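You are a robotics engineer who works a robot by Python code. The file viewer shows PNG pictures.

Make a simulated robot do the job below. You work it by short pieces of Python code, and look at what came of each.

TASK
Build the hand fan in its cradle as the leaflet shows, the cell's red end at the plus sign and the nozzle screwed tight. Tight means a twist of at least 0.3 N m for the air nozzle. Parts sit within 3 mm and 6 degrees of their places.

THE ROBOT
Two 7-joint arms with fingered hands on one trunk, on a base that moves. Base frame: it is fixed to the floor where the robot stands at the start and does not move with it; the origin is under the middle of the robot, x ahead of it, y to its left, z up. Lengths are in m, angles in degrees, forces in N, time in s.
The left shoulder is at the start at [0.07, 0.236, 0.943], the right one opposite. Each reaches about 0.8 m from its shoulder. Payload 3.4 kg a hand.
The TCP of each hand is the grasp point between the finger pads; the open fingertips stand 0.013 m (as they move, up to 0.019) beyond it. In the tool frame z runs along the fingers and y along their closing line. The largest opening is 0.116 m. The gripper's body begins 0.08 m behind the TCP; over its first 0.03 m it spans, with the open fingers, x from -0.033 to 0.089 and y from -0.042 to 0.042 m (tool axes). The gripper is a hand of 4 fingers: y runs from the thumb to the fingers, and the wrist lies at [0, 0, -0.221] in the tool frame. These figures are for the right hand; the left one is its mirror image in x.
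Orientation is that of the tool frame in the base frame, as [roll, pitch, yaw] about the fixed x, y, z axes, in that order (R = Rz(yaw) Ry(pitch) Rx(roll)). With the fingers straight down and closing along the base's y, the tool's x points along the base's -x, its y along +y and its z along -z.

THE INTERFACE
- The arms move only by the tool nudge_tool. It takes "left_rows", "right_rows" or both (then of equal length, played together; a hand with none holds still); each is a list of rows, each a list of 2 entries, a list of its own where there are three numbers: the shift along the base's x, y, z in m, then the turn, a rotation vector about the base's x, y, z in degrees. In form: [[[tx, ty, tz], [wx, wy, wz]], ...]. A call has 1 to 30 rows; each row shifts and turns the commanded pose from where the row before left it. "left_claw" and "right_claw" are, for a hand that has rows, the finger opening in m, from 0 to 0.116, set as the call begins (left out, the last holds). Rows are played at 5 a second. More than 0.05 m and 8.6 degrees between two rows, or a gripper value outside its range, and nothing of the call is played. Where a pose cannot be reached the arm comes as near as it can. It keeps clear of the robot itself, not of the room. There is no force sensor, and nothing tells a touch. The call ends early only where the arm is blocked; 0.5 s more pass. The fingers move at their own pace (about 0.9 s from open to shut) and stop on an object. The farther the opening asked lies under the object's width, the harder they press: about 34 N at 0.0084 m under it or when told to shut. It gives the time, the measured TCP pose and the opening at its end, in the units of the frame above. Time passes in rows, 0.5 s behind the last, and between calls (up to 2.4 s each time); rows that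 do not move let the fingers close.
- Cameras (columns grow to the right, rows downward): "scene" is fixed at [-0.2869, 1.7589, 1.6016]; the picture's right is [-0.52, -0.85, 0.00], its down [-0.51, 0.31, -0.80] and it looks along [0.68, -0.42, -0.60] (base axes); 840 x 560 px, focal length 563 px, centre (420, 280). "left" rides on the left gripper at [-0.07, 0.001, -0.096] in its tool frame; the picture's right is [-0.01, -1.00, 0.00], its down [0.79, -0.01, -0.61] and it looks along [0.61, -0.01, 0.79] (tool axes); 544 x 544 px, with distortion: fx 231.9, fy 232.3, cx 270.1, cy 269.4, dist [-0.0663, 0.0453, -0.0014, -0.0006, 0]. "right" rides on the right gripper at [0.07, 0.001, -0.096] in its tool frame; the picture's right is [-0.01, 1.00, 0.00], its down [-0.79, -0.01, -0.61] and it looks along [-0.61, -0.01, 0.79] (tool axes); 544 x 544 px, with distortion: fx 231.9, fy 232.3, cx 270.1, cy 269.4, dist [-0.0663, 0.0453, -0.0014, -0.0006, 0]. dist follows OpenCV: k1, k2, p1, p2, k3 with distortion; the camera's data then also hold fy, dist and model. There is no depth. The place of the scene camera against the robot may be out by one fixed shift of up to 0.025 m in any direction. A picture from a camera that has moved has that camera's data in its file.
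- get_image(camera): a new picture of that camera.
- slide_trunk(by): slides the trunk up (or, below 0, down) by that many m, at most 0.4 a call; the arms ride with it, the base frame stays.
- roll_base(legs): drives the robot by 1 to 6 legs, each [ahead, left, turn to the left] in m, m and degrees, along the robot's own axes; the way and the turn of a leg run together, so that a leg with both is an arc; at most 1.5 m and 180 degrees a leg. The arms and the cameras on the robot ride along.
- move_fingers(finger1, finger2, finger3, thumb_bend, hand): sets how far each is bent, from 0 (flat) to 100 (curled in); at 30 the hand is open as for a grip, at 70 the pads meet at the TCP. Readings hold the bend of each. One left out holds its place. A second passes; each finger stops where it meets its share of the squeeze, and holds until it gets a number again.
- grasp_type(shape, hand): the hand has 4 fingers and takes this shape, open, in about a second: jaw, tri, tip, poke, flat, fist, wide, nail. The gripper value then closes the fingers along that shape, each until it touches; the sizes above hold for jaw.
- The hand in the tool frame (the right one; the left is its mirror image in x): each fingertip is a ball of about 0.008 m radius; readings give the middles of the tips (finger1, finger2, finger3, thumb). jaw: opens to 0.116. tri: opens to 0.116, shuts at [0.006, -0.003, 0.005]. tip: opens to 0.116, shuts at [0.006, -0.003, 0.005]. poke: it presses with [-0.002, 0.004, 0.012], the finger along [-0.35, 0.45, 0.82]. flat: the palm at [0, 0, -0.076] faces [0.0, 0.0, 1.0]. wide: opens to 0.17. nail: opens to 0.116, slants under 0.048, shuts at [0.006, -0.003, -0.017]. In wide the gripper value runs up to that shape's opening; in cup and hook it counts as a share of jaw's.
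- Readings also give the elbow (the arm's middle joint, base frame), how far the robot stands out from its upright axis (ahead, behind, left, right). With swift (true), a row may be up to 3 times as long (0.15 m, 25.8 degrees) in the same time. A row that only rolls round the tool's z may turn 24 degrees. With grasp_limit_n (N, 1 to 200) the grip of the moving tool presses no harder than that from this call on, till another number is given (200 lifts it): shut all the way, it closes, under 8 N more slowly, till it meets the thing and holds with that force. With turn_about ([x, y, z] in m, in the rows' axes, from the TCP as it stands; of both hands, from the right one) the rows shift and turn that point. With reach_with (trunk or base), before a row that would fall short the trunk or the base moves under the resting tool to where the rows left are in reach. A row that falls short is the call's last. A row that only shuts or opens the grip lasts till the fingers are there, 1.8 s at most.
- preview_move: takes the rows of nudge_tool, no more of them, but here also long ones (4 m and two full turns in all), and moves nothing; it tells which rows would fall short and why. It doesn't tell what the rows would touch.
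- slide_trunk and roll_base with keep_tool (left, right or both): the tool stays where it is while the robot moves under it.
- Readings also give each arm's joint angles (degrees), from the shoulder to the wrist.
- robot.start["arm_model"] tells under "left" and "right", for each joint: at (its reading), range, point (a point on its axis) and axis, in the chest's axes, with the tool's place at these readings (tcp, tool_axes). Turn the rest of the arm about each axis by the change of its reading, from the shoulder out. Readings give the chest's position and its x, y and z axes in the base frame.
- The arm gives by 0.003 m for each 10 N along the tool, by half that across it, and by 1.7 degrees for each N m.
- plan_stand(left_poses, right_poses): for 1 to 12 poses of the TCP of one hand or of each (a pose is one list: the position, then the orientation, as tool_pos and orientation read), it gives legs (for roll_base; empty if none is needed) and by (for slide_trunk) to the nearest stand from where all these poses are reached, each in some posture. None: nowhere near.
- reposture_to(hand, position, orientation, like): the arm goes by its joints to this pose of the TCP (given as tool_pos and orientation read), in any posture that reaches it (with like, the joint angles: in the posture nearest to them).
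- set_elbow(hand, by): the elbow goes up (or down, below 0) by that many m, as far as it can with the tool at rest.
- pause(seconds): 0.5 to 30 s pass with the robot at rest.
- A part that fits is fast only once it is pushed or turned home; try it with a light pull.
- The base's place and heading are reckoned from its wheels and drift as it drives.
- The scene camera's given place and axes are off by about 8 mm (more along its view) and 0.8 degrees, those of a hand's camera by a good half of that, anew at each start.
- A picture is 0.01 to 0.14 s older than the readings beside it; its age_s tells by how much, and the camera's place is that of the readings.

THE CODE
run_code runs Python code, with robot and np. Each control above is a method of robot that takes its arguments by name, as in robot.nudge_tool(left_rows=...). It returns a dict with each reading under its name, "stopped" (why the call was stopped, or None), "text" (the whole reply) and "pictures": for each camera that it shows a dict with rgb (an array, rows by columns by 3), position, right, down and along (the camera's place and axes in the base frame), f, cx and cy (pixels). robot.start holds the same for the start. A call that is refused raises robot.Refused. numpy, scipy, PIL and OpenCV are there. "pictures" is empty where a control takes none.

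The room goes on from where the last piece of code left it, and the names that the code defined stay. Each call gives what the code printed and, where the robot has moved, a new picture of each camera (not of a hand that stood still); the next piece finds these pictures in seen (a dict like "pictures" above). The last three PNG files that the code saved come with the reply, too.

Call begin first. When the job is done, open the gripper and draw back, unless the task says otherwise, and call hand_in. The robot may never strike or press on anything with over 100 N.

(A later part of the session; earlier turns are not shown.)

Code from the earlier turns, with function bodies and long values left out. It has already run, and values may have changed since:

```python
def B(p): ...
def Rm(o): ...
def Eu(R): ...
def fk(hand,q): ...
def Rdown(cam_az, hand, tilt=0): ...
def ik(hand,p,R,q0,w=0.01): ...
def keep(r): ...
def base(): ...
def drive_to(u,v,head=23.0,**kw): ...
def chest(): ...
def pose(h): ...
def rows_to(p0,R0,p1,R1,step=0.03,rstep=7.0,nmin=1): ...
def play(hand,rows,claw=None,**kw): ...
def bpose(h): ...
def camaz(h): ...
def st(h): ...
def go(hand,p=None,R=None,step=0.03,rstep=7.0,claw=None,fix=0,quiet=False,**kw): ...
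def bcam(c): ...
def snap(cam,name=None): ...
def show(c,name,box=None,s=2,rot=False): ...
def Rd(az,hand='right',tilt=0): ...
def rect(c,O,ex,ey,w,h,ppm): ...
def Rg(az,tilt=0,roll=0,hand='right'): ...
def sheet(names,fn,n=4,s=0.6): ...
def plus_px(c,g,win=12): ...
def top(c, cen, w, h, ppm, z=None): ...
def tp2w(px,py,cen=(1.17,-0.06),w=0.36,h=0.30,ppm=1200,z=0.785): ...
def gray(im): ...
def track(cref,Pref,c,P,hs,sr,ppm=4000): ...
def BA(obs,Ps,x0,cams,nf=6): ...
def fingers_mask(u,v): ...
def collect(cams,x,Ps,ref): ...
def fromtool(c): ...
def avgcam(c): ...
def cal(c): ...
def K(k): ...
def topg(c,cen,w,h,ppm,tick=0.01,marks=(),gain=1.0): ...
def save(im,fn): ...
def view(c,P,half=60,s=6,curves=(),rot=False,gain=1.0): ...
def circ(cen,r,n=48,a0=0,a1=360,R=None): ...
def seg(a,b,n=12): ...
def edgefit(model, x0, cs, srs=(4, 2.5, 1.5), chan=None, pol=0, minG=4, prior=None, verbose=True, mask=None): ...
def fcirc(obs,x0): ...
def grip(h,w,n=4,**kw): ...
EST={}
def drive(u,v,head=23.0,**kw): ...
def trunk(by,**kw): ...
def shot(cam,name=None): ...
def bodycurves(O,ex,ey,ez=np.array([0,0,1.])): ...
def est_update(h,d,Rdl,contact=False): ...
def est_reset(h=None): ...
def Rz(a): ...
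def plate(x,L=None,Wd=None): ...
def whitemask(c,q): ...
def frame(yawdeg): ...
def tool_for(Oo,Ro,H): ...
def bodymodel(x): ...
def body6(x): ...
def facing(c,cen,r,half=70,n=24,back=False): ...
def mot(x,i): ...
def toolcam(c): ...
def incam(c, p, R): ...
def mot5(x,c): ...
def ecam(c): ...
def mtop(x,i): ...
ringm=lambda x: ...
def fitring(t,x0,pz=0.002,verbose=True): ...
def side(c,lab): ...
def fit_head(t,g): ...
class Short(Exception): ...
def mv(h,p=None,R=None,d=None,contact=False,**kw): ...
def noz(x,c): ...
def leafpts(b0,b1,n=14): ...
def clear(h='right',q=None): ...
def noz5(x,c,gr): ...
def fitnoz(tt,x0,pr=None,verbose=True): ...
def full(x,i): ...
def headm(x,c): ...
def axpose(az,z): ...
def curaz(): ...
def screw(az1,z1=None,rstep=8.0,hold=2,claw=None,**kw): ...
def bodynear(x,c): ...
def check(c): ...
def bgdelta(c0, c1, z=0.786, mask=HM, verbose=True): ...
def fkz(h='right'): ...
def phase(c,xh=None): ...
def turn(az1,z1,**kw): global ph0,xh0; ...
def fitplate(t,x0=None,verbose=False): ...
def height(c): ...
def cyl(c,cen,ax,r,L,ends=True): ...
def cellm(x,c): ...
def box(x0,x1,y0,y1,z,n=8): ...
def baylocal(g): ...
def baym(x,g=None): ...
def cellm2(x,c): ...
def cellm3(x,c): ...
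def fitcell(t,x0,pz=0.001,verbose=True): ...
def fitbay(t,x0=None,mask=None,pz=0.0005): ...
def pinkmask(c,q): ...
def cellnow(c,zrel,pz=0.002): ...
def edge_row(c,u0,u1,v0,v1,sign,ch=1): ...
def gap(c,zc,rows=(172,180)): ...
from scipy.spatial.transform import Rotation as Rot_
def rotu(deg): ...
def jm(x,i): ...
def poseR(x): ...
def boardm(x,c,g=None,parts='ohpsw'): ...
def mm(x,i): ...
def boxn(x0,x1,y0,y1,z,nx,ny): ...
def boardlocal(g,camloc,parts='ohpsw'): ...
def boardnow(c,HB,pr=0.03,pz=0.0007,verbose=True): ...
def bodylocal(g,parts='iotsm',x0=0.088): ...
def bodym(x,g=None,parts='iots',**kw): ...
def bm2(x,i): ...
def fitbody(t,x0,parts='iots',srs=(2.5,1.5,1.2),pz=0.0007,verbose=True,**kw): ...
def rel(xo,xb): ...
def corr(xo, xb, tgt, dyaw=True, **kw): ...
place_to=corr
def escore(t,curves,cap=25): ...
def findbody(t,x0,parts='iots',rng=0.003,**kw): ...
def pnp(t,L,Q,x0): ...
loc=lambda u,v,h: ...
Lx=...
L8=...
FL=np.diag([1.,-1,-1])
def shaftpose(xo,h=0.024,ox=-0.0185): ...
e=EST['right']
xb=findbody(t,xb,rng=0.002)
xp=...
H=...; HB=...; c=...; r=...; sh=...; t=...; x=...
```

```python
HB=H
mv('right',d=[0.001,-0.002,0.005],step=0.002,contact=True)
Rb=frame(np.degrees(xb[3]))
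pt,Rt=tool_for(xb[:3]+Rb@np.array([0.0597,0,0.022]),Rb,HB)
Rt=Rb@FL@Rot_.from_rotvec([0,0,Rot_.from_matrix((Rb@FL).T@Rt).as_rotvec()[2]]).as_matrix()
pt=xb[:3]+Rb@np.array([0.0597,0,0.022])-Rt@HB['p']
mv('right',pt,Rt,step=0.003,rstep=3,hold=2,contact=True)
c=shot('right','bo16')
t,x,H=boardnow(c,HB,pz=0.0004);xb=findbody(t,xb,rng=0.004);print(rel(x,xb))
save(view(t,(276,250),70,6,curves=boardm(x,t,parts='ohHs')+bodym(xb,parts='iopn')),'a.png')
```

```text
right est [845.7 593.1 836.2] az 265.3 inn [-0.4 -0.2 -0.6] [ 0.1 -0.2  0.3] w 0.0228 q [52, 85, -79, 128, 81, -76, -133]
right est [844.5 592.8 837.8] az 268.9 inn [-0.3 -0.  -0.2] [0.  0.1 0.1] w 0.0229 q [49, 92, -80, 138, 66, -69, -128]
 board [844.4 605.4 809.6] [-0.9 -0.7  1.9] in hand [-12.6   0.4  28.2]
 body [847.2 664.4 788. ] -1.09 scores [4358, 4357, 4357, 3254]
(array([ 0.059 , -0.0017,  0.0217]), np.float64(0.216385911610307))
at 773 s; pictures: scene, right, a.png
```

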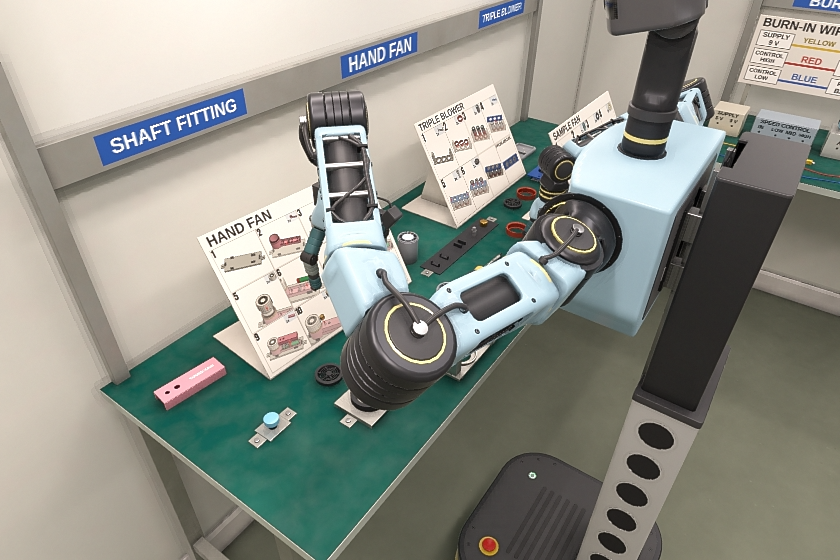

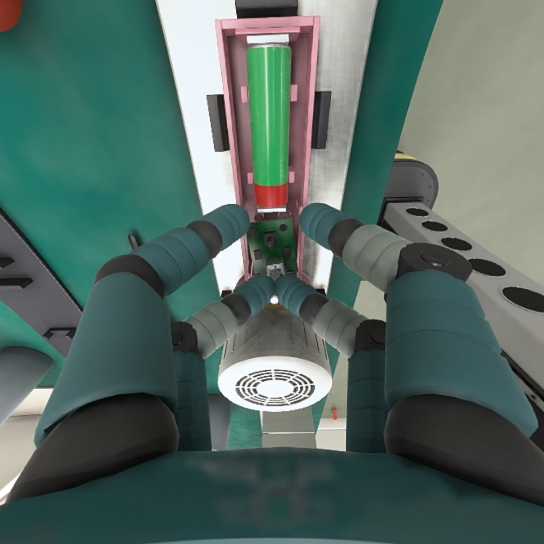

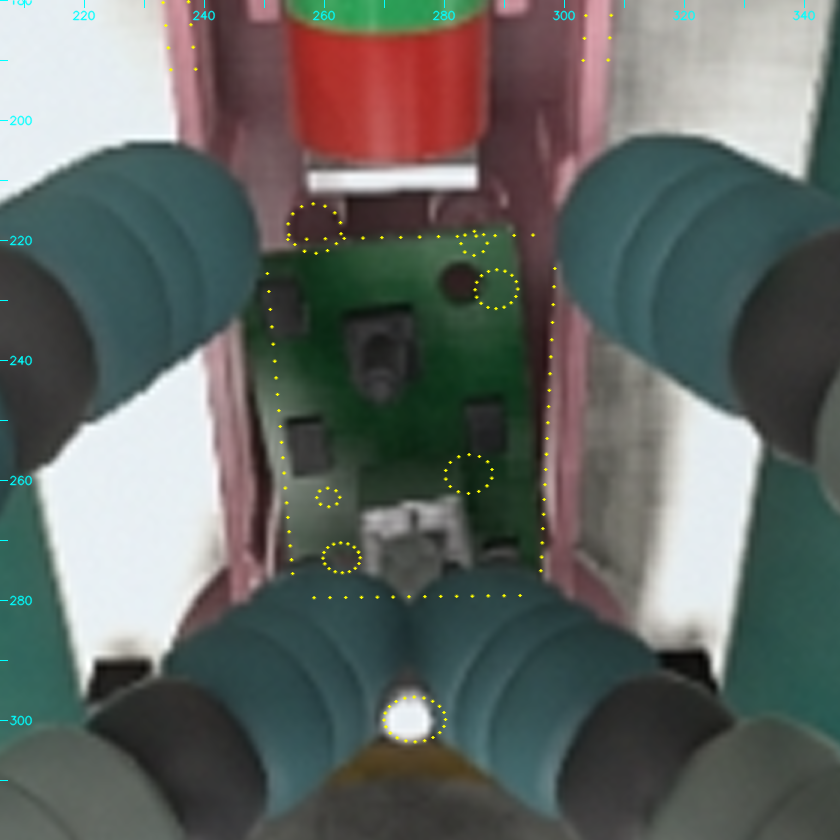

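```python
print(c['tips'])
Lp=np.vstack([L8[[1,4,6,7]],Lx[:5]]);Qp=np.array([[291.5,217.5],[282.5,227],[274,299.8],[269.5,243],[253.5,231.3],[257.5,254.9],[287,251.3],[265.8,265.5],[282.5,263]])
x=pnp(t,Lp,Qp,x);print(rel(x,xb),np.degrees(x[4:]))
def boardlocal2():
    out=boxn(-.021,.021,-.0134,.0134,0,20,14)[:3]+[circ([.0156,-.008,0],.002,16),circ([-.008,0,.0331],.0026,20)]
    for a in Lx[:3]: out+=boxn(a[0]-.0003-.0028,a[0]-.0003+.003,a[1]-.002,a[1]+.002,0.0012,4,3)
    return out
BL2=boardlocal2()
def board2(x): return [np.array(x[:3])+cu@poseR(x).T for cu in BL2]
def boardnow2(c,HB,pr=0.03,pz=0.0004):
    t=ecam(c);o=c['ep']+c['eR']@HB['p'];Rb_=c['eR']@HB['R']
    yaw=np.arctan2(Rb_[1,0],Rb_[0,0])+np.pi/2;w=Rot_.from_matrix(frame(np.degrees(yaw)).T@Rb_).as_rotvec()
    g=np.r_[o,yaw,w[:2]];S=o+Rb_@[-.008,0,0];cand=[]
    for dy in np.radians(np.arange(-10,10.1,1.0)):
        for dv in(-.001,0,.001,.002):
            for du in(-.001,0,.001):
                x=g.copy();x[3]+=dy;x[:3]=S+[du,dv,0]-poseR(x)@[-.008,0,0];cand.append((escore(t,board2(x),15),tuple(x)))
    cand.sort(reverse=True);res=[]
    for s,x in cand[:3]:
        x=edgefit(lambda x,i:board2(x),np.array(x),[t],srs=(2,1.2),minG=6,verbose=False,prior=lambda x:np.array([(x[2]-g[2])/pz*3,(x[4]-g[4])/pr,(x[5]-g[5])/pr]))
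        res.append((escore(t,board2(x),15),tuple(x)))
    res.sort(reverse=True);x=np.array(res[0][1])
    H=dict(p=c['eR'].T@(x[:3]-c['ep']),R=c['eR'].T@poseR(x))
    print(' board',(x[:3]*1000).round(1),np.degrees(x[3:]).round(1),'in hand',(H['p']*1000).round(1),'shaft',((H['p']+H['R']@[-.008,0,.026])*1000).round(1),'score',int(res[0][0]))
    return t,x,H
t,x,H=boardnow2(c,HB);print(rel(x,xb))
save(view(t,(276,250),70,6,curves=board2(x)+bodym(xb,parts='iopn')),'a.png')
```

```text
[[ 0.0189  0.0185  0.0048]
 [-0.0187  0.006  -0.0002]
 [-0.019  -0.0066  0.0018]
 [ 0.0191 -0.0191  0.0049]]
 pnp res [ 0.1 -0.4  0.4  0.5 -0.  -0.7 -0.1  0.9 -0.6 -0.1 -0.3 -0.3  0.2 -0.3
 -0.3 -0.1  0.7  0.4]
(array([ 0.0589, -0.0001,  0.0233]), np.float64(6.1633746921232975)) [0.3743 6.2572]
 board [846.1 605.6 809.7] [4.5 1.1 2.3] in hand [-12.9  -1.4  28.1] shaft [-19.7  -0.2   1.8] score 1394
(array([0.0588, 0.    , 0.0217]), np.float64(5.616038682975446))
at 773 s; pictures: a.png
```

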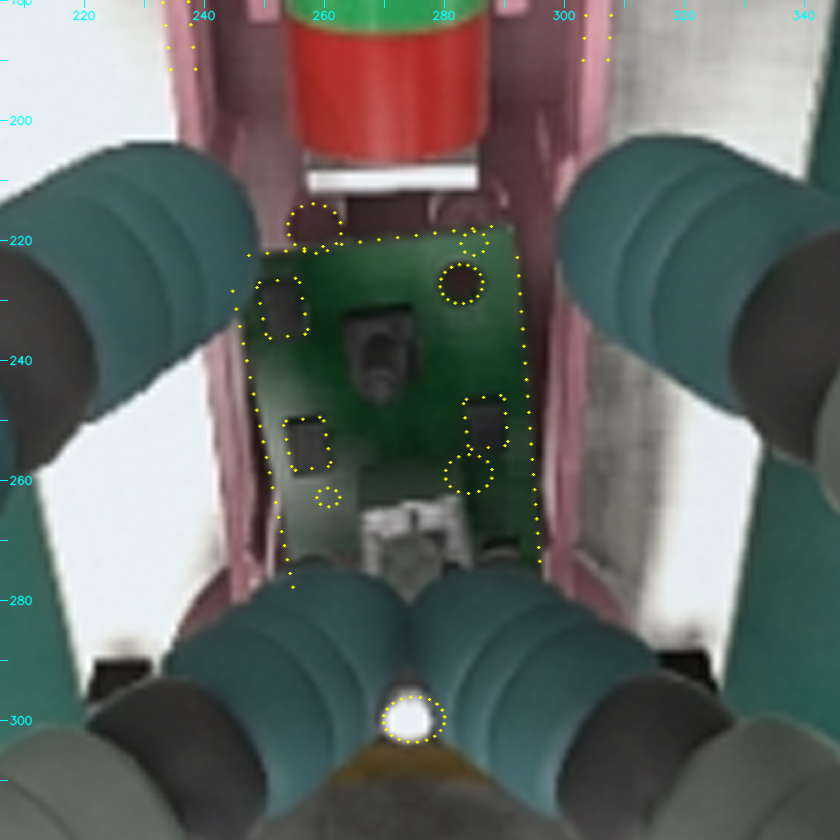

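```python
HB=H
place_to(x,xb,[0.0598,0,0.0190],step=0.002,rstep=2.5,hold=1,contact=True)
c=shot('right','bo17');print(c['tips'])
t,x,H=boardnow2(c,HB);xb=findbody(t,xb,rng=0.004);print(rel(x,xb))
save(view(t,(276,250),70,6,curves=board2(x)+bodym(xb,parts='iopn')),'a.png')
```

```text
right est [843.2 592.  835.1] az 263.2 inn [-0.6 -1.3 -0.2] [0.1 0.2 0.6] w 0.0229 q [49, 92, -80, 138, 66, -68, -123]
[[ 0.0189  0.0185  0.0048]
 [-0.0187  0.006  -0.0002]
 [-0.019  -0.0066  0.0018]
 [ 0.0191 -0.0191  0.0049]]
 board [845.9 604.6 807. ] [-0.5  0.8  2.4] in hand [-12.8  -1.2  28.1] shaft [-19.7  -0.1   1.8] score 1479
 body [847.9 665.3 788.1] -1.59 scores [4486, 4485, 4485, 3436]
(array([ 0.0607, -0.0003,  0.0188]), np.float64(1.083131956528801))
at 774 s; pictures: scene, right, a.png
```

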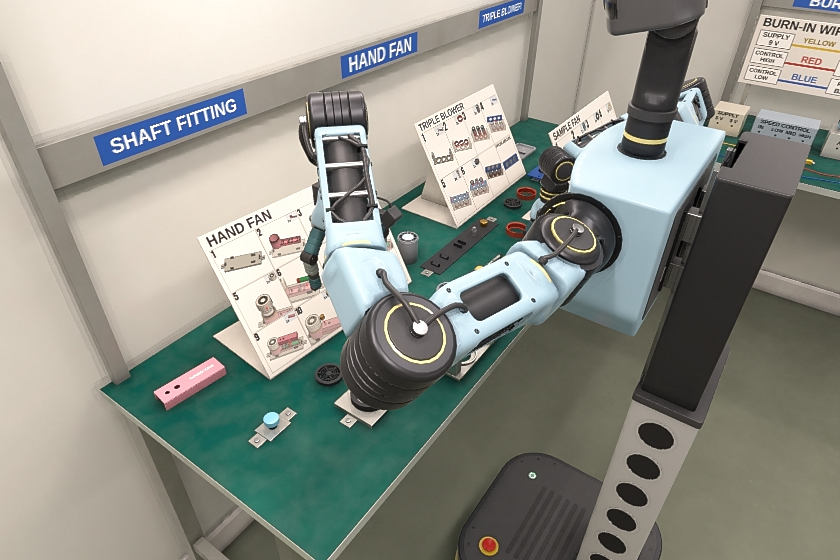

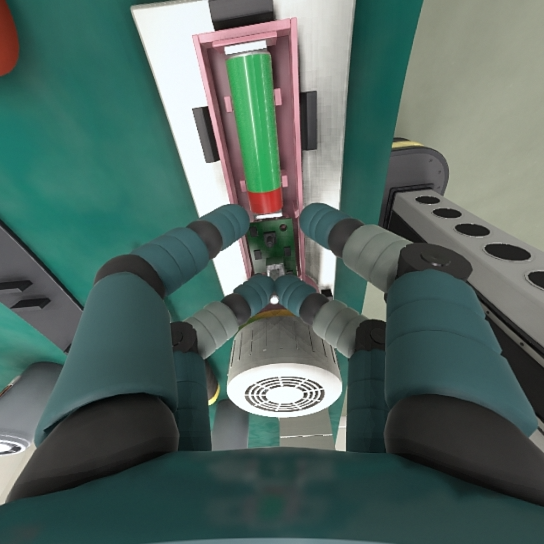

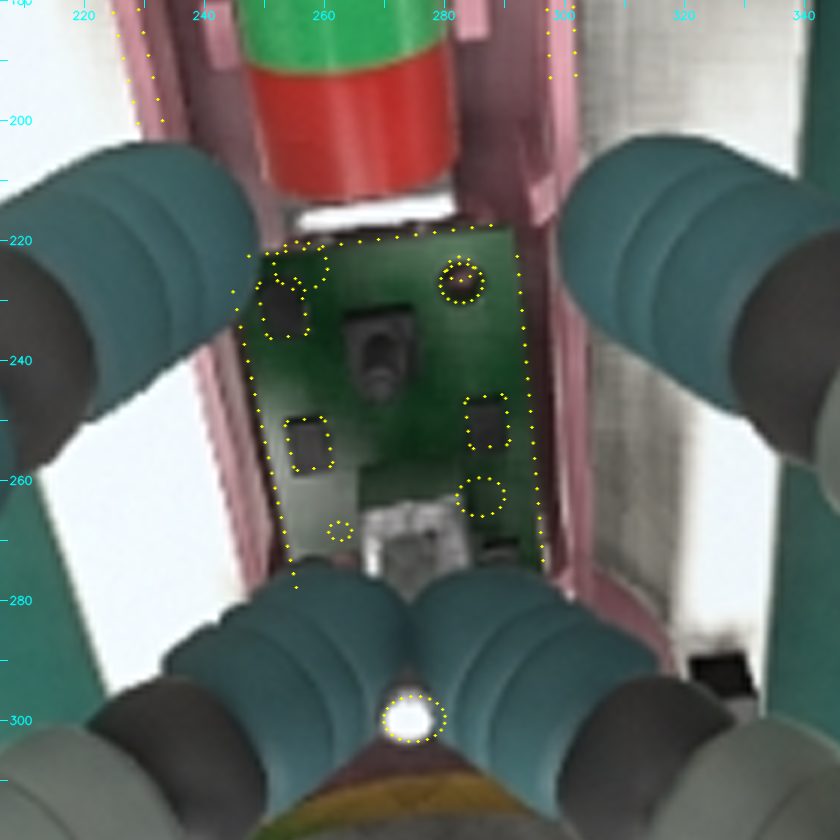

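```python
HB=H
place_to(x,xb,[0.0598,0,0.0157],step=0.002,rstep=2.5,hold=1,contact=True)
c=shot('right','bo18');print(c['tips'])
t,x,H=boardnow2(c,HB);xb=findbody(t,xb,rng=0.004);print(rel(x,xb))
save(view(t,(276,250),50,9,curves=board2(x)[:4]+bodym(xb,parts='ion')),'a.png')
save(view(t,(276,250),50,9,gain=1.6),'b.png')
```

```text
right est [843.3 592.9 831.9] az 262.2 inn [-0.8  0.   0.3] [-0.1  0.2  0.3] w 0.0229 q [48, 91, -81, 138, 65, -68, -121]
[[ 0.0189  0.0185  0.0048]
 [-0.0187  0.006  -0.0002]
 [-0.019  -0.0066  0.0018]
 [ 0.0191 -0.0191  0.0049]]
 board [846.2 605.7 803.8] [-1.4  0.7  2.8] in hand [-13.   -1.1  28.1] shaft [-19.6  -0.1   1.7] score 1443
 body [848.1 665.  787.4] -1.42 scores [4488, 4487, 4487, 3460]
(array([ 0.0594, -0.0004,  0.0164]), np.float64(0.004729607178621872))
at 774 s; pictures: scene, a.png, b.png
```

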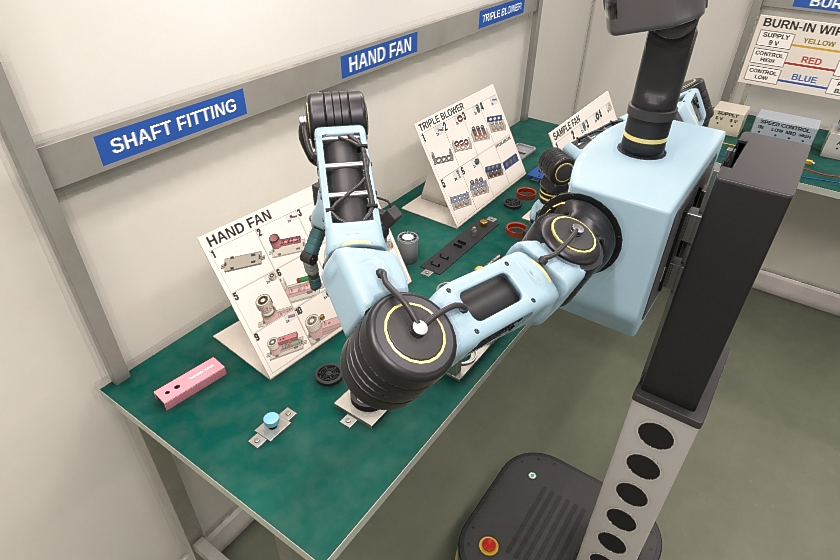

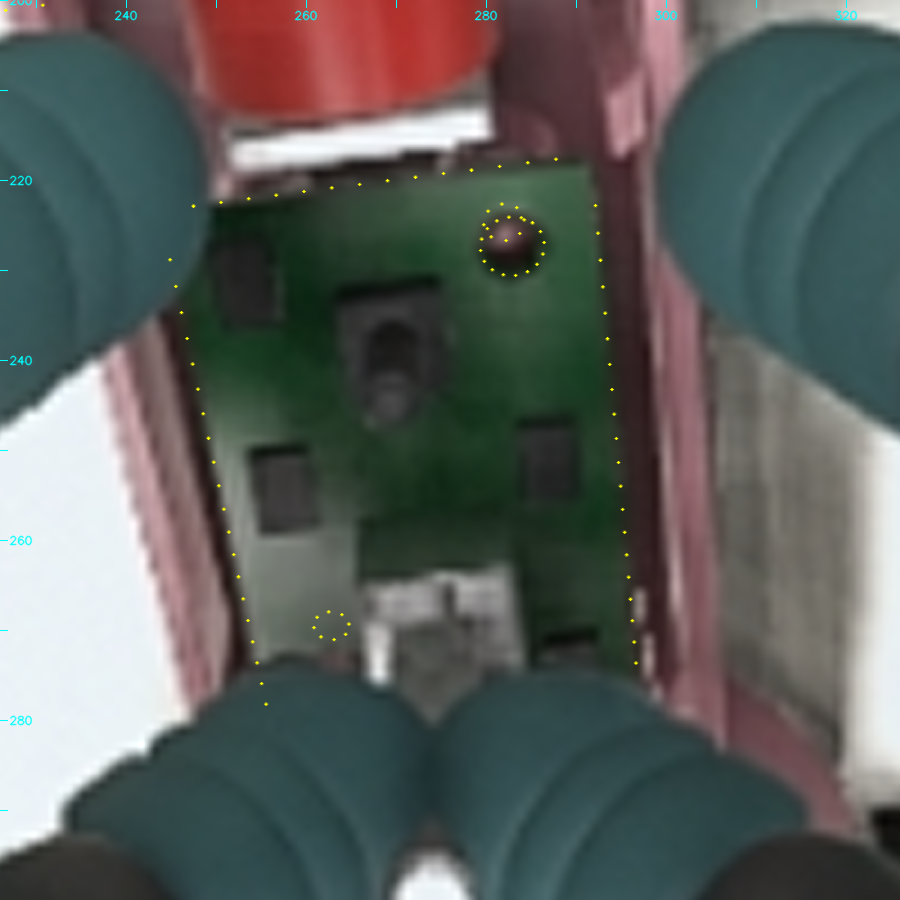

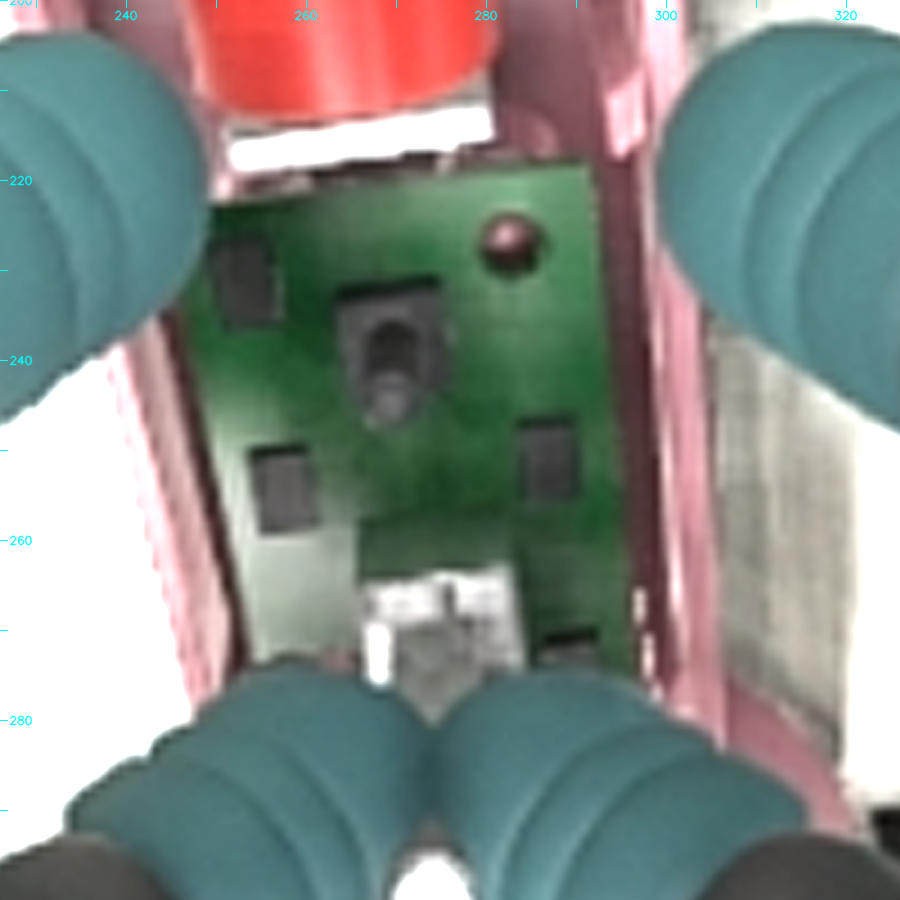

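```python
HB=H
mv('right',d=[0.0002,0,-0.0035],step=0.0018,hold=1,contact=True)
c=shot('right','bo19');print(c['tips'])
t,x,H=boardnow2(c,HB);xb=findbody(t,xb,rng=0.003);print(rel(x,xb))
save(view(t,(276,255),50,9,gain=1.5),'b.png')
```

```text
right est [843.5 592.9 828.4] az 262.2 inn [-0.2 -2.2  0.4] [-0.1  0.2  0.3] w 0.0229 q [48, 91, -81, 137, 65, -68, -121]
[[ 0.0189  0.0185  0.0048]
 [-0.0187  0.006  -0.0002]
 [-0.019  -0.0066  0.0018]
 [ 0.0191 -0.0191  0.0049]]
 board [845.7 606.5 800.3] [-1.7  0.7  5.3] in hand [-13.7  -0.3  28.1] shaft [-19.3   0.6   1.5] score 1291
 body [846.8 665.3 787.9] -1.25 scores [4391, 4391, 4391, 4260]
(array([0.0588, 0.0002, 0.0125]), np.float64(-0.4156932664975565))
at 775 s; pictures: scene, right, b.png
```

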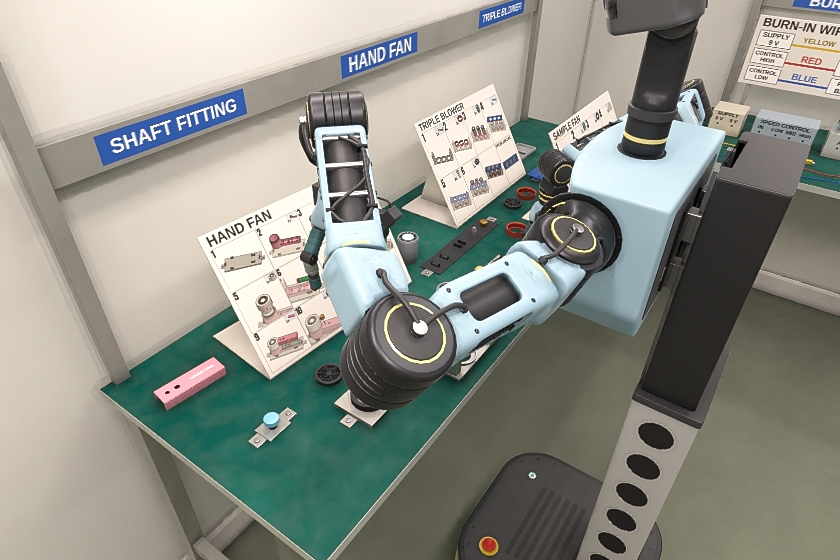

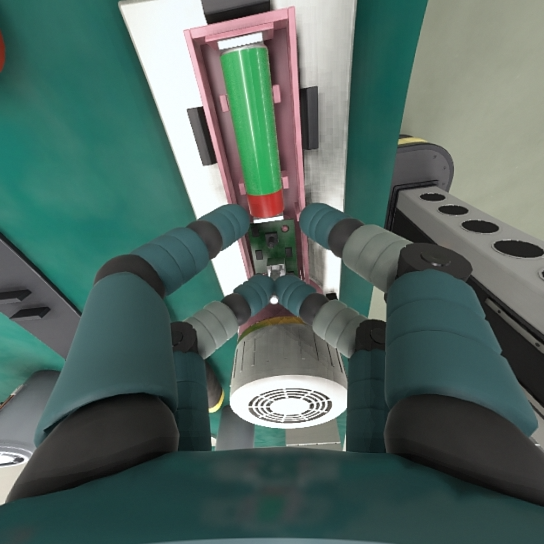

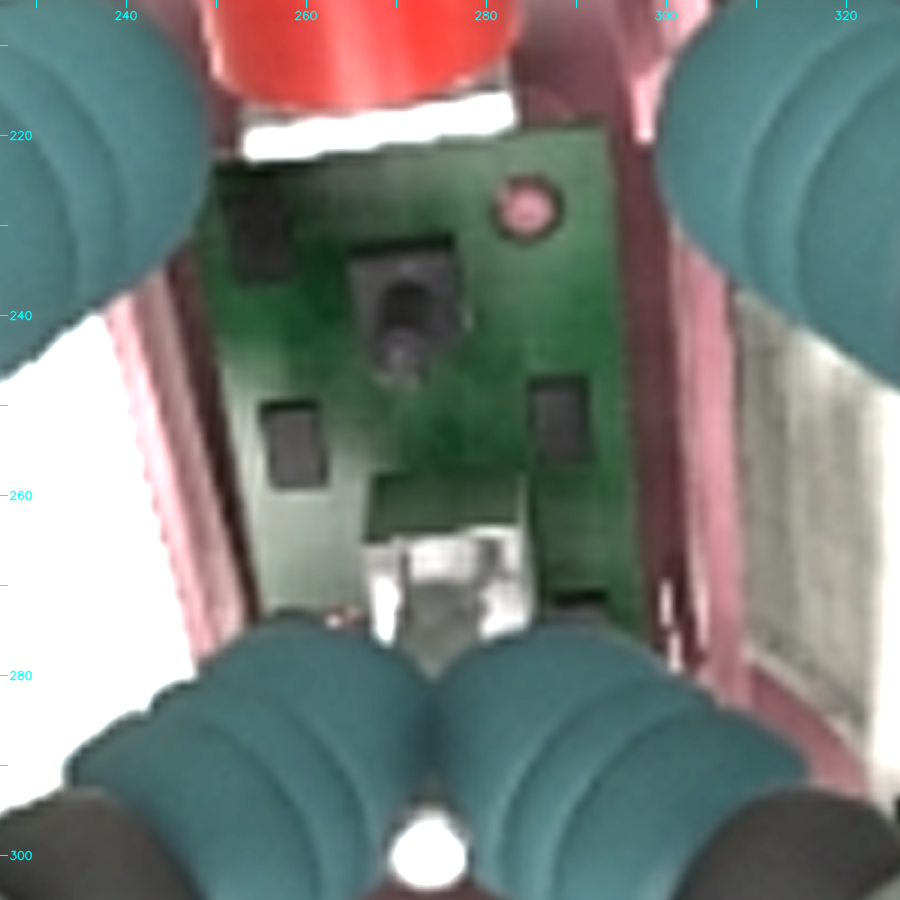

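```python
HB=H;c0=c
mv('right',d=[-0.0003,0.0003,-0.0022],step=0.0012,hold=1,contact=True)
c=shot('right','bo20');print(c['tips'])
t,x,H=boardnow2(c,HB);xb=findbody(t,xb,rng=0.003);print(rel(x,xb));bgdelta(c0,c)
save(view(t,(276,255),50,9,gain=1.5),'b.png')
```

```text
right est [843.2 593.2 826.2] az 262.2 inn [-1.8 -0.6  0.9] [-0.1  0.2  0.3] w 0.0229 q [48, 90, -81, 137, 64, -68, -121]
[[ 0.0189  0.0185  0.0048]
 [-0.0187  0.006  -0.0002]
 [-0.019  -0.0066  0.0018]
 [ 0.0191 -0.0191  0.0049]]
 board [846.1 606.8 798.1] [-2.7  1.   4. ] in hand [-13.8  -1.   28.1] shaft [-19.9   0.    1.6] score 1182
 body [847.5 665.  787.3] -1.28 scores [4414, 4414, 4414, 3557]
(array([ 0.0583, -0.0001,  0.0108]), np.float64(-1.4306183792999327))
  bg: d(mm) [-0.7   0.37  0.3 ] dyaw 0.02 n 58 mad 0.13
at 776 s; pictures: scene, b.png
```

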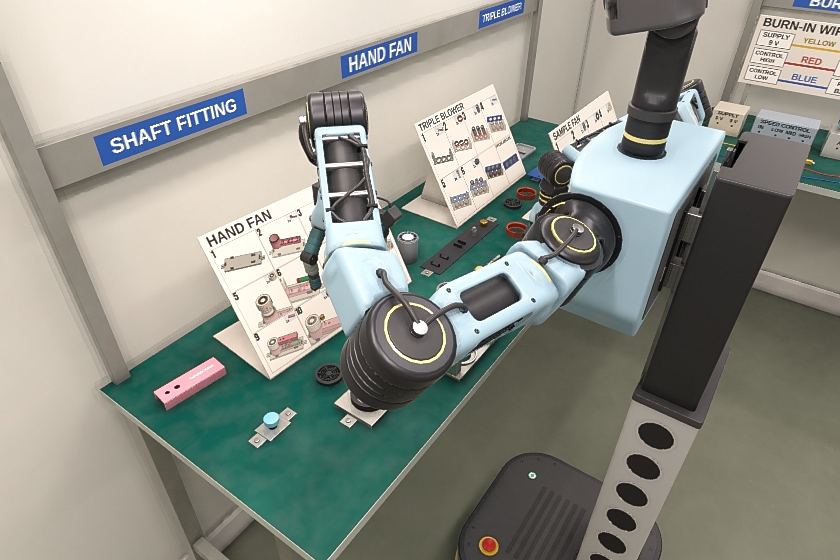

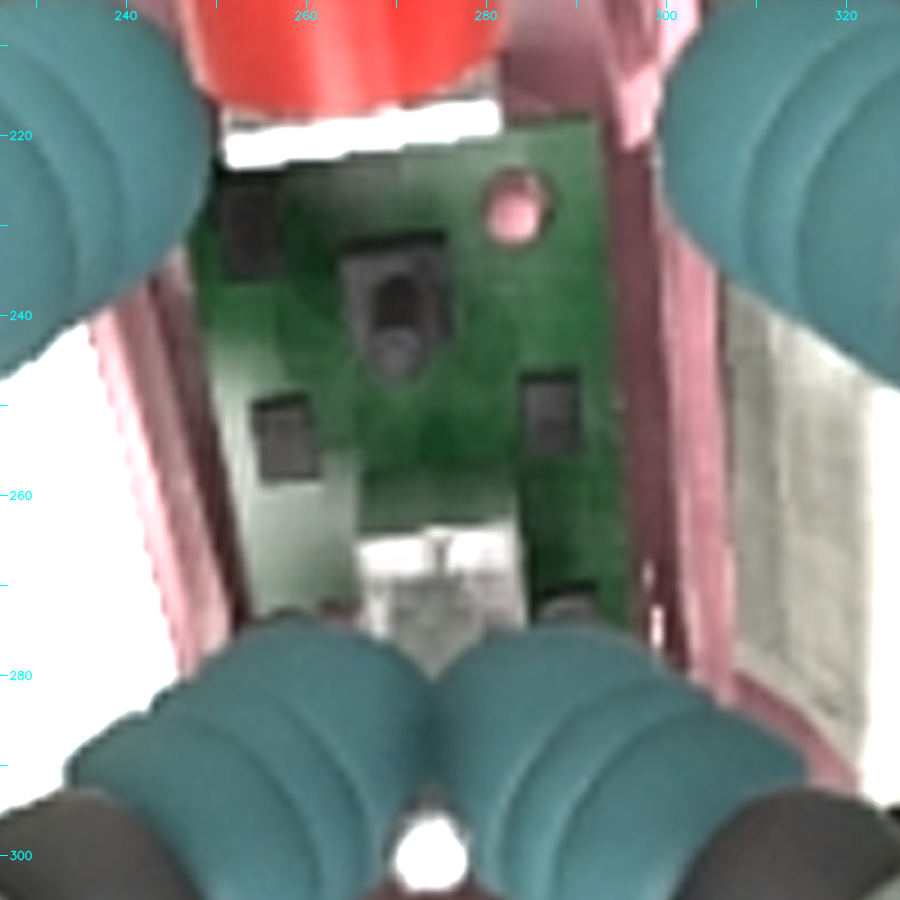

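```python
mv('right',d=[0,0,-0.002],step=0.001,hold=1,contact=True)
c=shot('right','bo21');print(c['tips']);bgdelta(c0,c)
save(view(ecam(c),(276,255),50,9,gain=1.5),'a.png')
r=robot.move_fingers(finger2=58,finger3=58,hand='right');keep(r)
r=grip('right',0.04,3)
c=shot('right','bo22');t=ecam(c);print(c['tips'])
xb=findbody(t,xb,rng=0.003)
g=np.r_[xb[:3]+frame(np.degrees(xb[3]))@np.array([0.0594,0,0.0096]),xb[3],0,0]
x=edgefit(lambda x,i:board2(x)+boardm(x,t,parts='H'),g,[t],srs=(3,2,1.2),minG=6,prior=lambda x:np.array([(x[2]-g[2])/0.002,x[4]/0.05,x[5]/0.05]))
print(rel(x,xb),np.degrees(x[4:]))
save(view(t,(276,255),50,9,gain=1.3,curves=board2(x)[3:5]),'b.png')
```

```text
right est [843.2 593.2 824.2] az 262.2 inn [-1.2 -0.7 -0.3] [-0.1  0.2  0.3] w 0.0229 q [48, 90, -81, 137, 64, -68, -121]
[[ 0.0189  0.0185  0.0048]
 [-0.0187  0.006  -0.0002]
 [-0.019  -0.0066  0.0018]
 [ 0.0191 -0.0191  0.0049]]
  bg: d(mm) [-0.95  0.6  -0.39] dyaw 0.01 n 55 mad 0.19
[[ 0.0189  0.0283  0.0053]
 [-0.0187  0.0279  0.0049]
 [-0.0186 -0.028   0.0049]
 [ 0.019  -0.0281  0.0047]]
 body [848.  665.1 787.9] -1.29 scores [4235, 4234, 4234, 3305]
fit [ 0.8464  0.6054  0.7977 -0.014  -0.0096 -0.0254] n 102 mad 0.19
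(array([ 0.0598, -0.0002,  0.0098]), np.float64(0.4819656510967721)) [-0.5491 -1.4532]
at 779 s; pictures: scene, right, a.png, b.png
```

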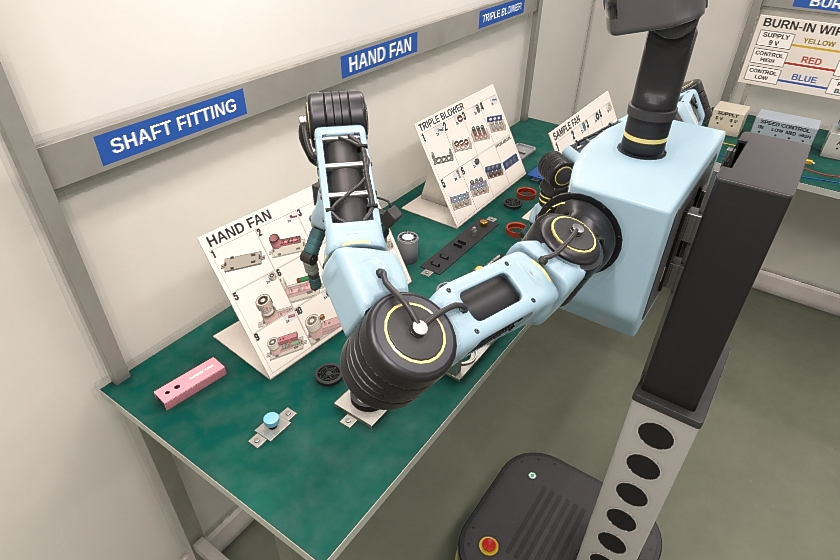

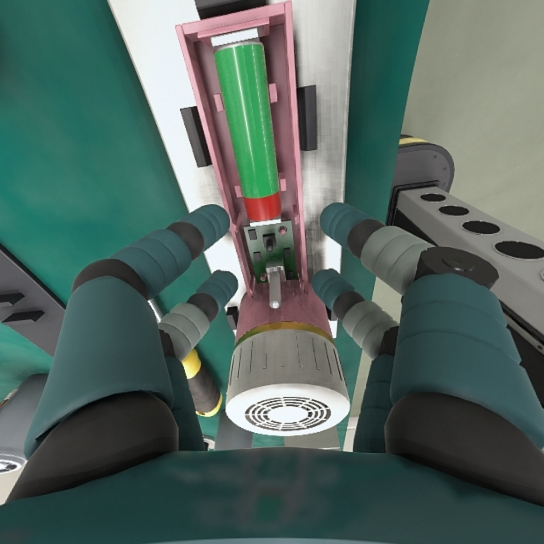

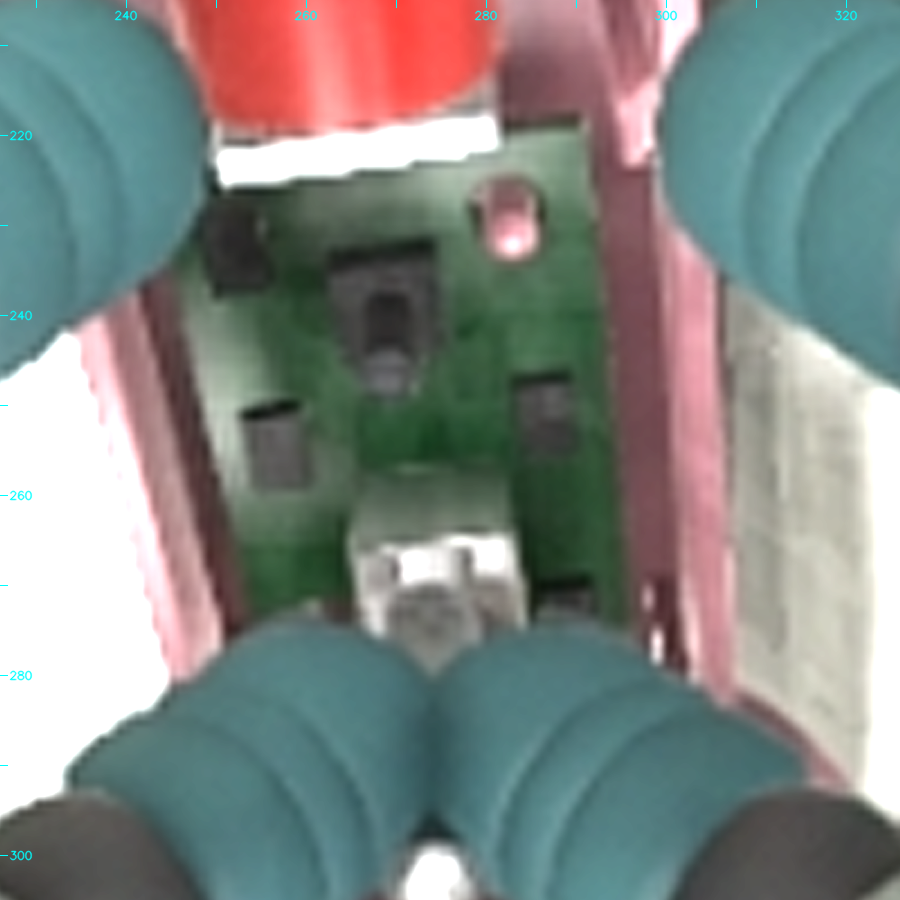

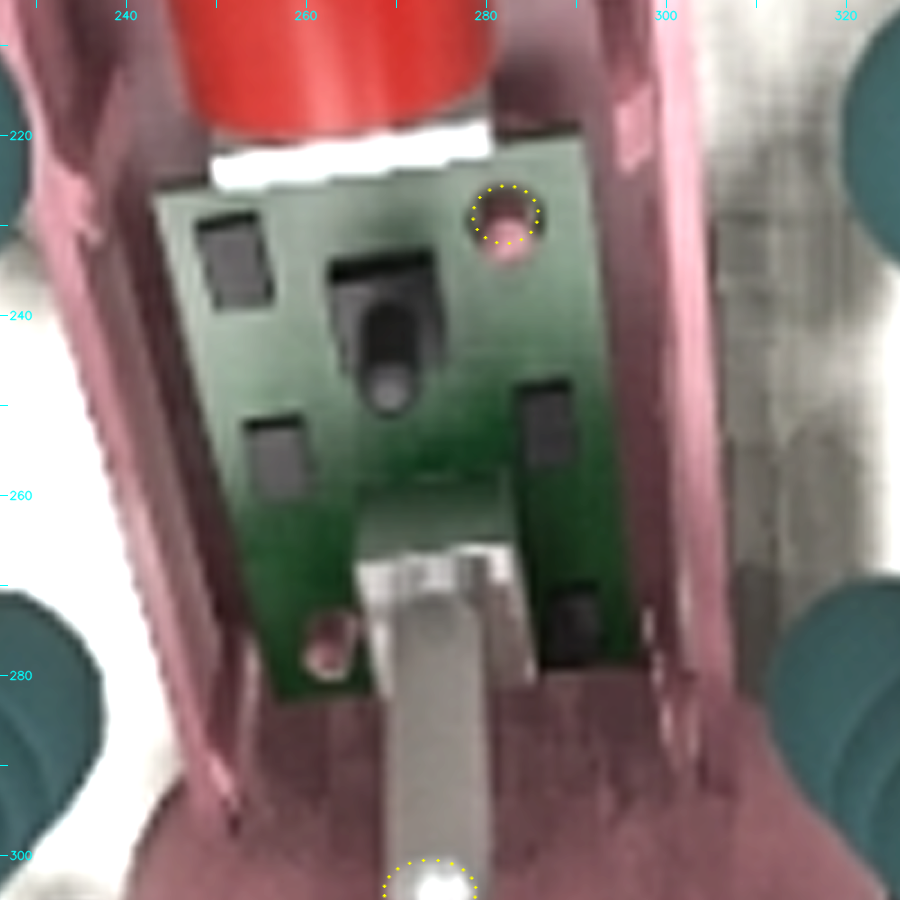

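```python
xboard=x.copy();est_reset('right')
mv('right',d=[0,-0.012,0.02],step=0.01)
mv('right',np.array([0.850,0.57,0.885]),Rd(262))
mv('right',np.array([0.865,0.575,0.885]),Rd(180),claw=0.05)
mv('right',np.array([0.862,0.575,0.86]),Rd(180,tilt=10),hold=3)
c=shot('right','bo23');t=ecam(c)
xb=findbody(t,xb,rng=0.003)
g=np.r_[xb[:3]+frame(np.degrees(xb[3]))@np.array([0.0594,0,0.0096]),xb[3],0,0]
save(view(t,g[:3]+[0,0,0.012],60,7,gain=1.1,curves=board2(g)),'a.png')
mv('right',np.array([0.90,0.57,0.89]),Rd(180))
mv('right',np.array([1.05,0.545,0.86]),Rd(180),claw=0.08,hold=3);clear()
c=shot('right','ca1');t=ecam(c)
save(view(t,np.array([1.056,0.54,0.80]),(80,50),7),'b.png')
```

```text
right est [842.4 579.8 843.4] az 262.5 inn [ 0.9 -1.3 -0.9] [-0.  -0.1  0.1] w 0.0392 q [49, 94, -79, 138, 68, -68, -124]
right est [850.4 570.4 885.3] az 262.1 inn [1.  1.1 0.9] [ 0.2 -0.1  0.1] w 0.0392 q [53, 99, -74, 140, 77, -72, -128]
right est [865.1 575.2 885.5] az 179.7 inn [0.2 0.4 1.1] [-0.3  0.3 -0.5] w 0.0487 q [52, 94, -71, 137, 78, -75, -45]
right est [862.1 575.3 859.9] az 180.0 inn [ 0.3  0.8 -0.4] [ 0.   0.  -0.1] w 0.0487 q [47, 100, -77, 143, 61, -60, -39]
 body [845.  664.1 788.1] -0.79 scores [4214, 4213, 3681, 3680]
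right est [899.8 570.1 890.3] az 179.9 inn [-0.6  0.5  1.2] [ 0.   0.1 -0.2] w 0.049 q [52, 89, -68, 130, 79, -79, -48]
right est [1050.1  544.1  860.2] az 180.0 inn [ 0.3 -2.4  0.4] [-0.1  0.1 -0.2] w 0.0804 q [59, 62, -68, 90, 76, -84, -64]
  clear: upper 133(SF), fore 49(SF), hand 83(TB), cam 119(SF) elbow [0.764 0.437 1.118]
at 788 s; pictures: scene, right, a.png, b.png
```

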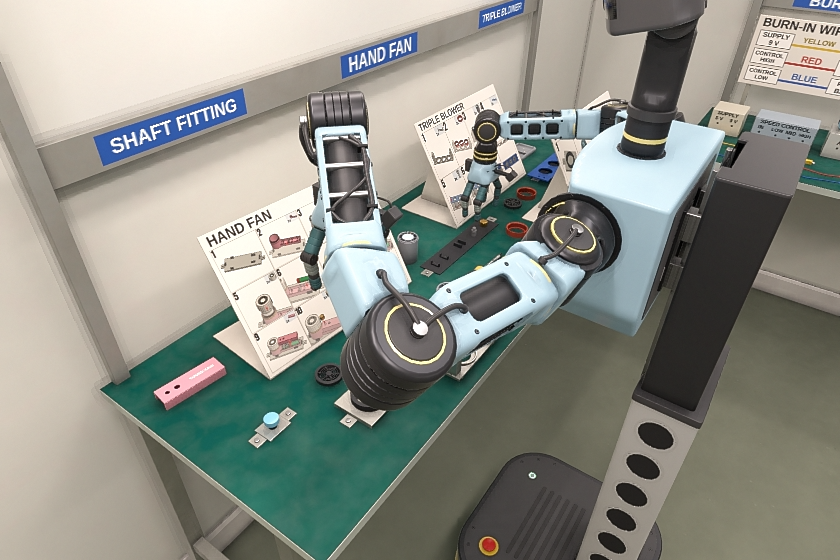

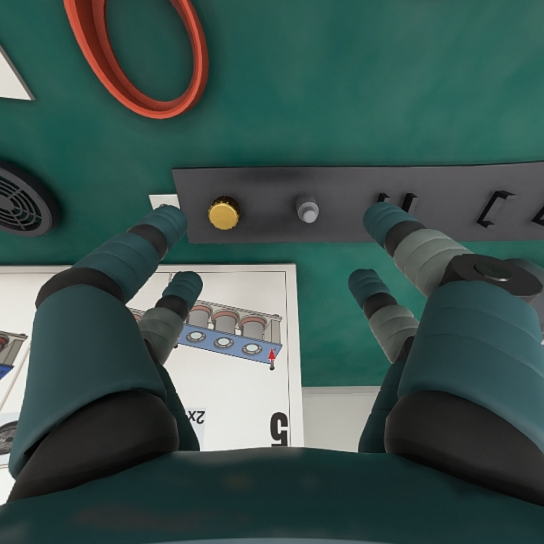

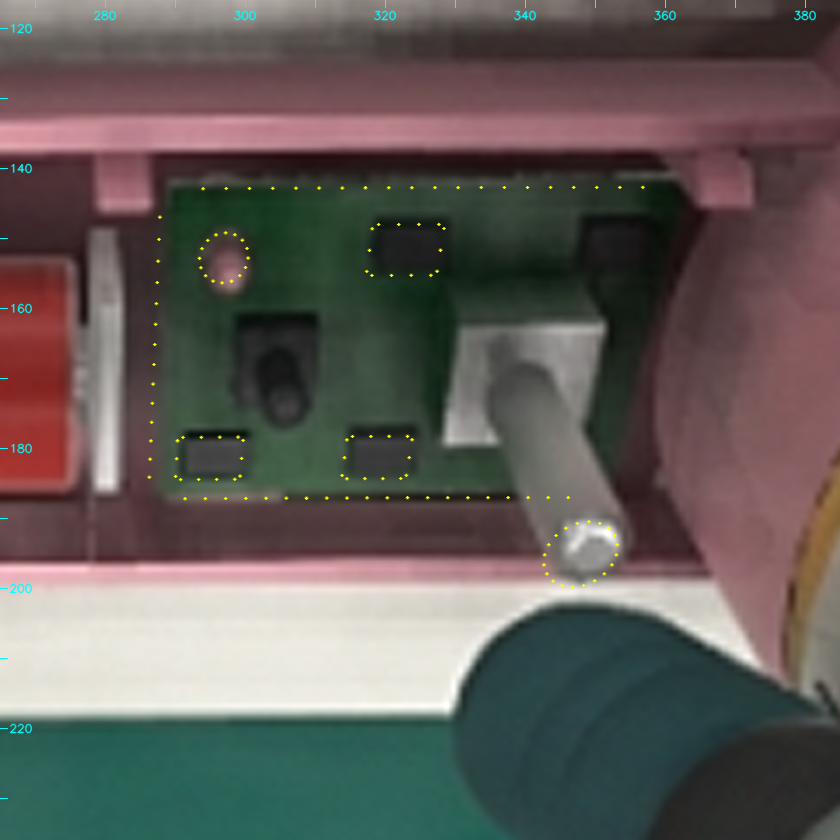

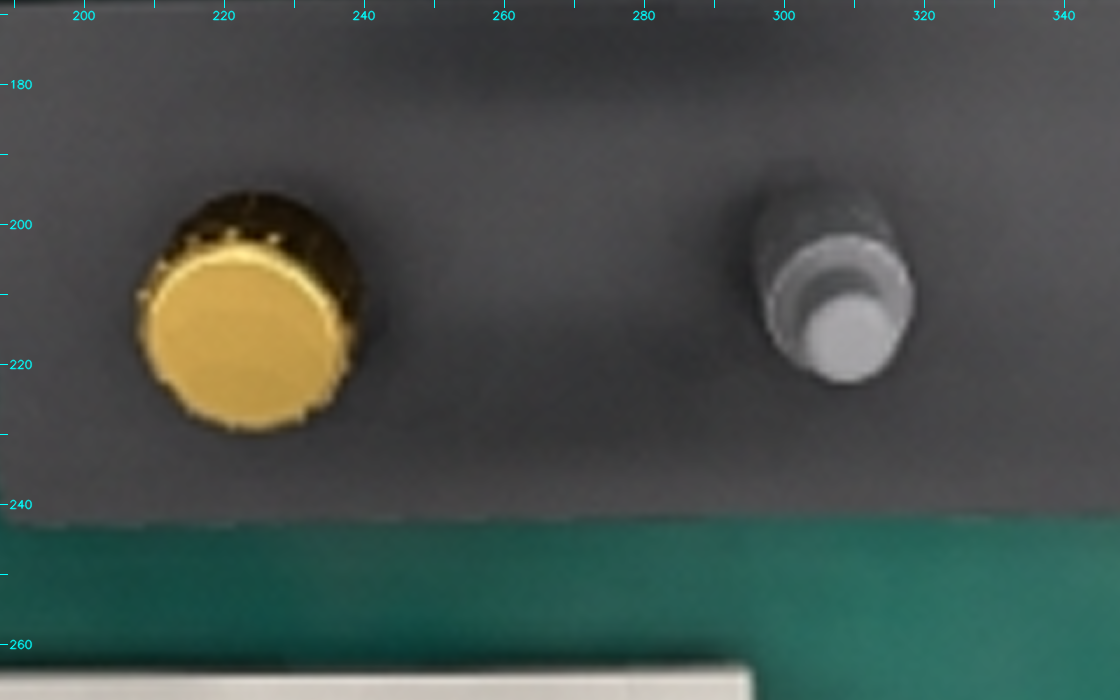

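```python
r=robot.set_elbow(hand='right',by=0.05);keep(r);est_reset('right');clear()
mv('right',np.array([1.00,0.545,0.825]),Rd(180,tilt=20),hold=3);clear()
c2=shot('right','ca2');t2=ecam(c2)
mv('right',np.array([1.03,0.56,0.86]),Rd(180))
mv('right',np.array([1.056,0.58,0.85]),Rd(270),claw=0.05,hold=3);clear()
c3=shot('right','ca3');t3=ecam(c3)
save(view(t2,np.array([1.056,0.54,0.795]),(70,35),8),'a.png')
save(view(t3,np.array([1.056,0.54,0.795]),(40,75),6),'b.png')
```

```text
clear: upper 146(SF), fore 57(SF), hand 83(TB), cam 119(SF) elbow [0.774 0.434 1.16 ]
right est [999.9 546.  824.5] az 180.4 inn [-0.2  1.9 -0.9] [-0.5 -0.   0.5] w 0.0804 q [72, 82, -101, 117, 58, -51, -44]
  clear: upper 219(SF), fore 72(SF), hand 86(SF), cam 109(SF) elbow [0.689 0.398 1.161]
right est [1029.8  560.3  860.2] az 180.0 inn [-0.4  0.8  0.5] [ 0.3  0.4 -0. ] w 0.0804 q [84, 65, -101, 97, 86, -74, -58]
right est [1056.2  580.   849.1] az 270.0 inn [ 0.4 -0.1 -2. ] [0.2 0.2 0. ] w 0.05 q [81, 58, -98, 90, 86, -74, -148]
  clear: upper 130(SF), fore 71(SF), hand 74(TB), cam 107(TB) elbow [0.794 0.447 1.158]
at 795 s; pictures: scene, right, a.png, b.png
```

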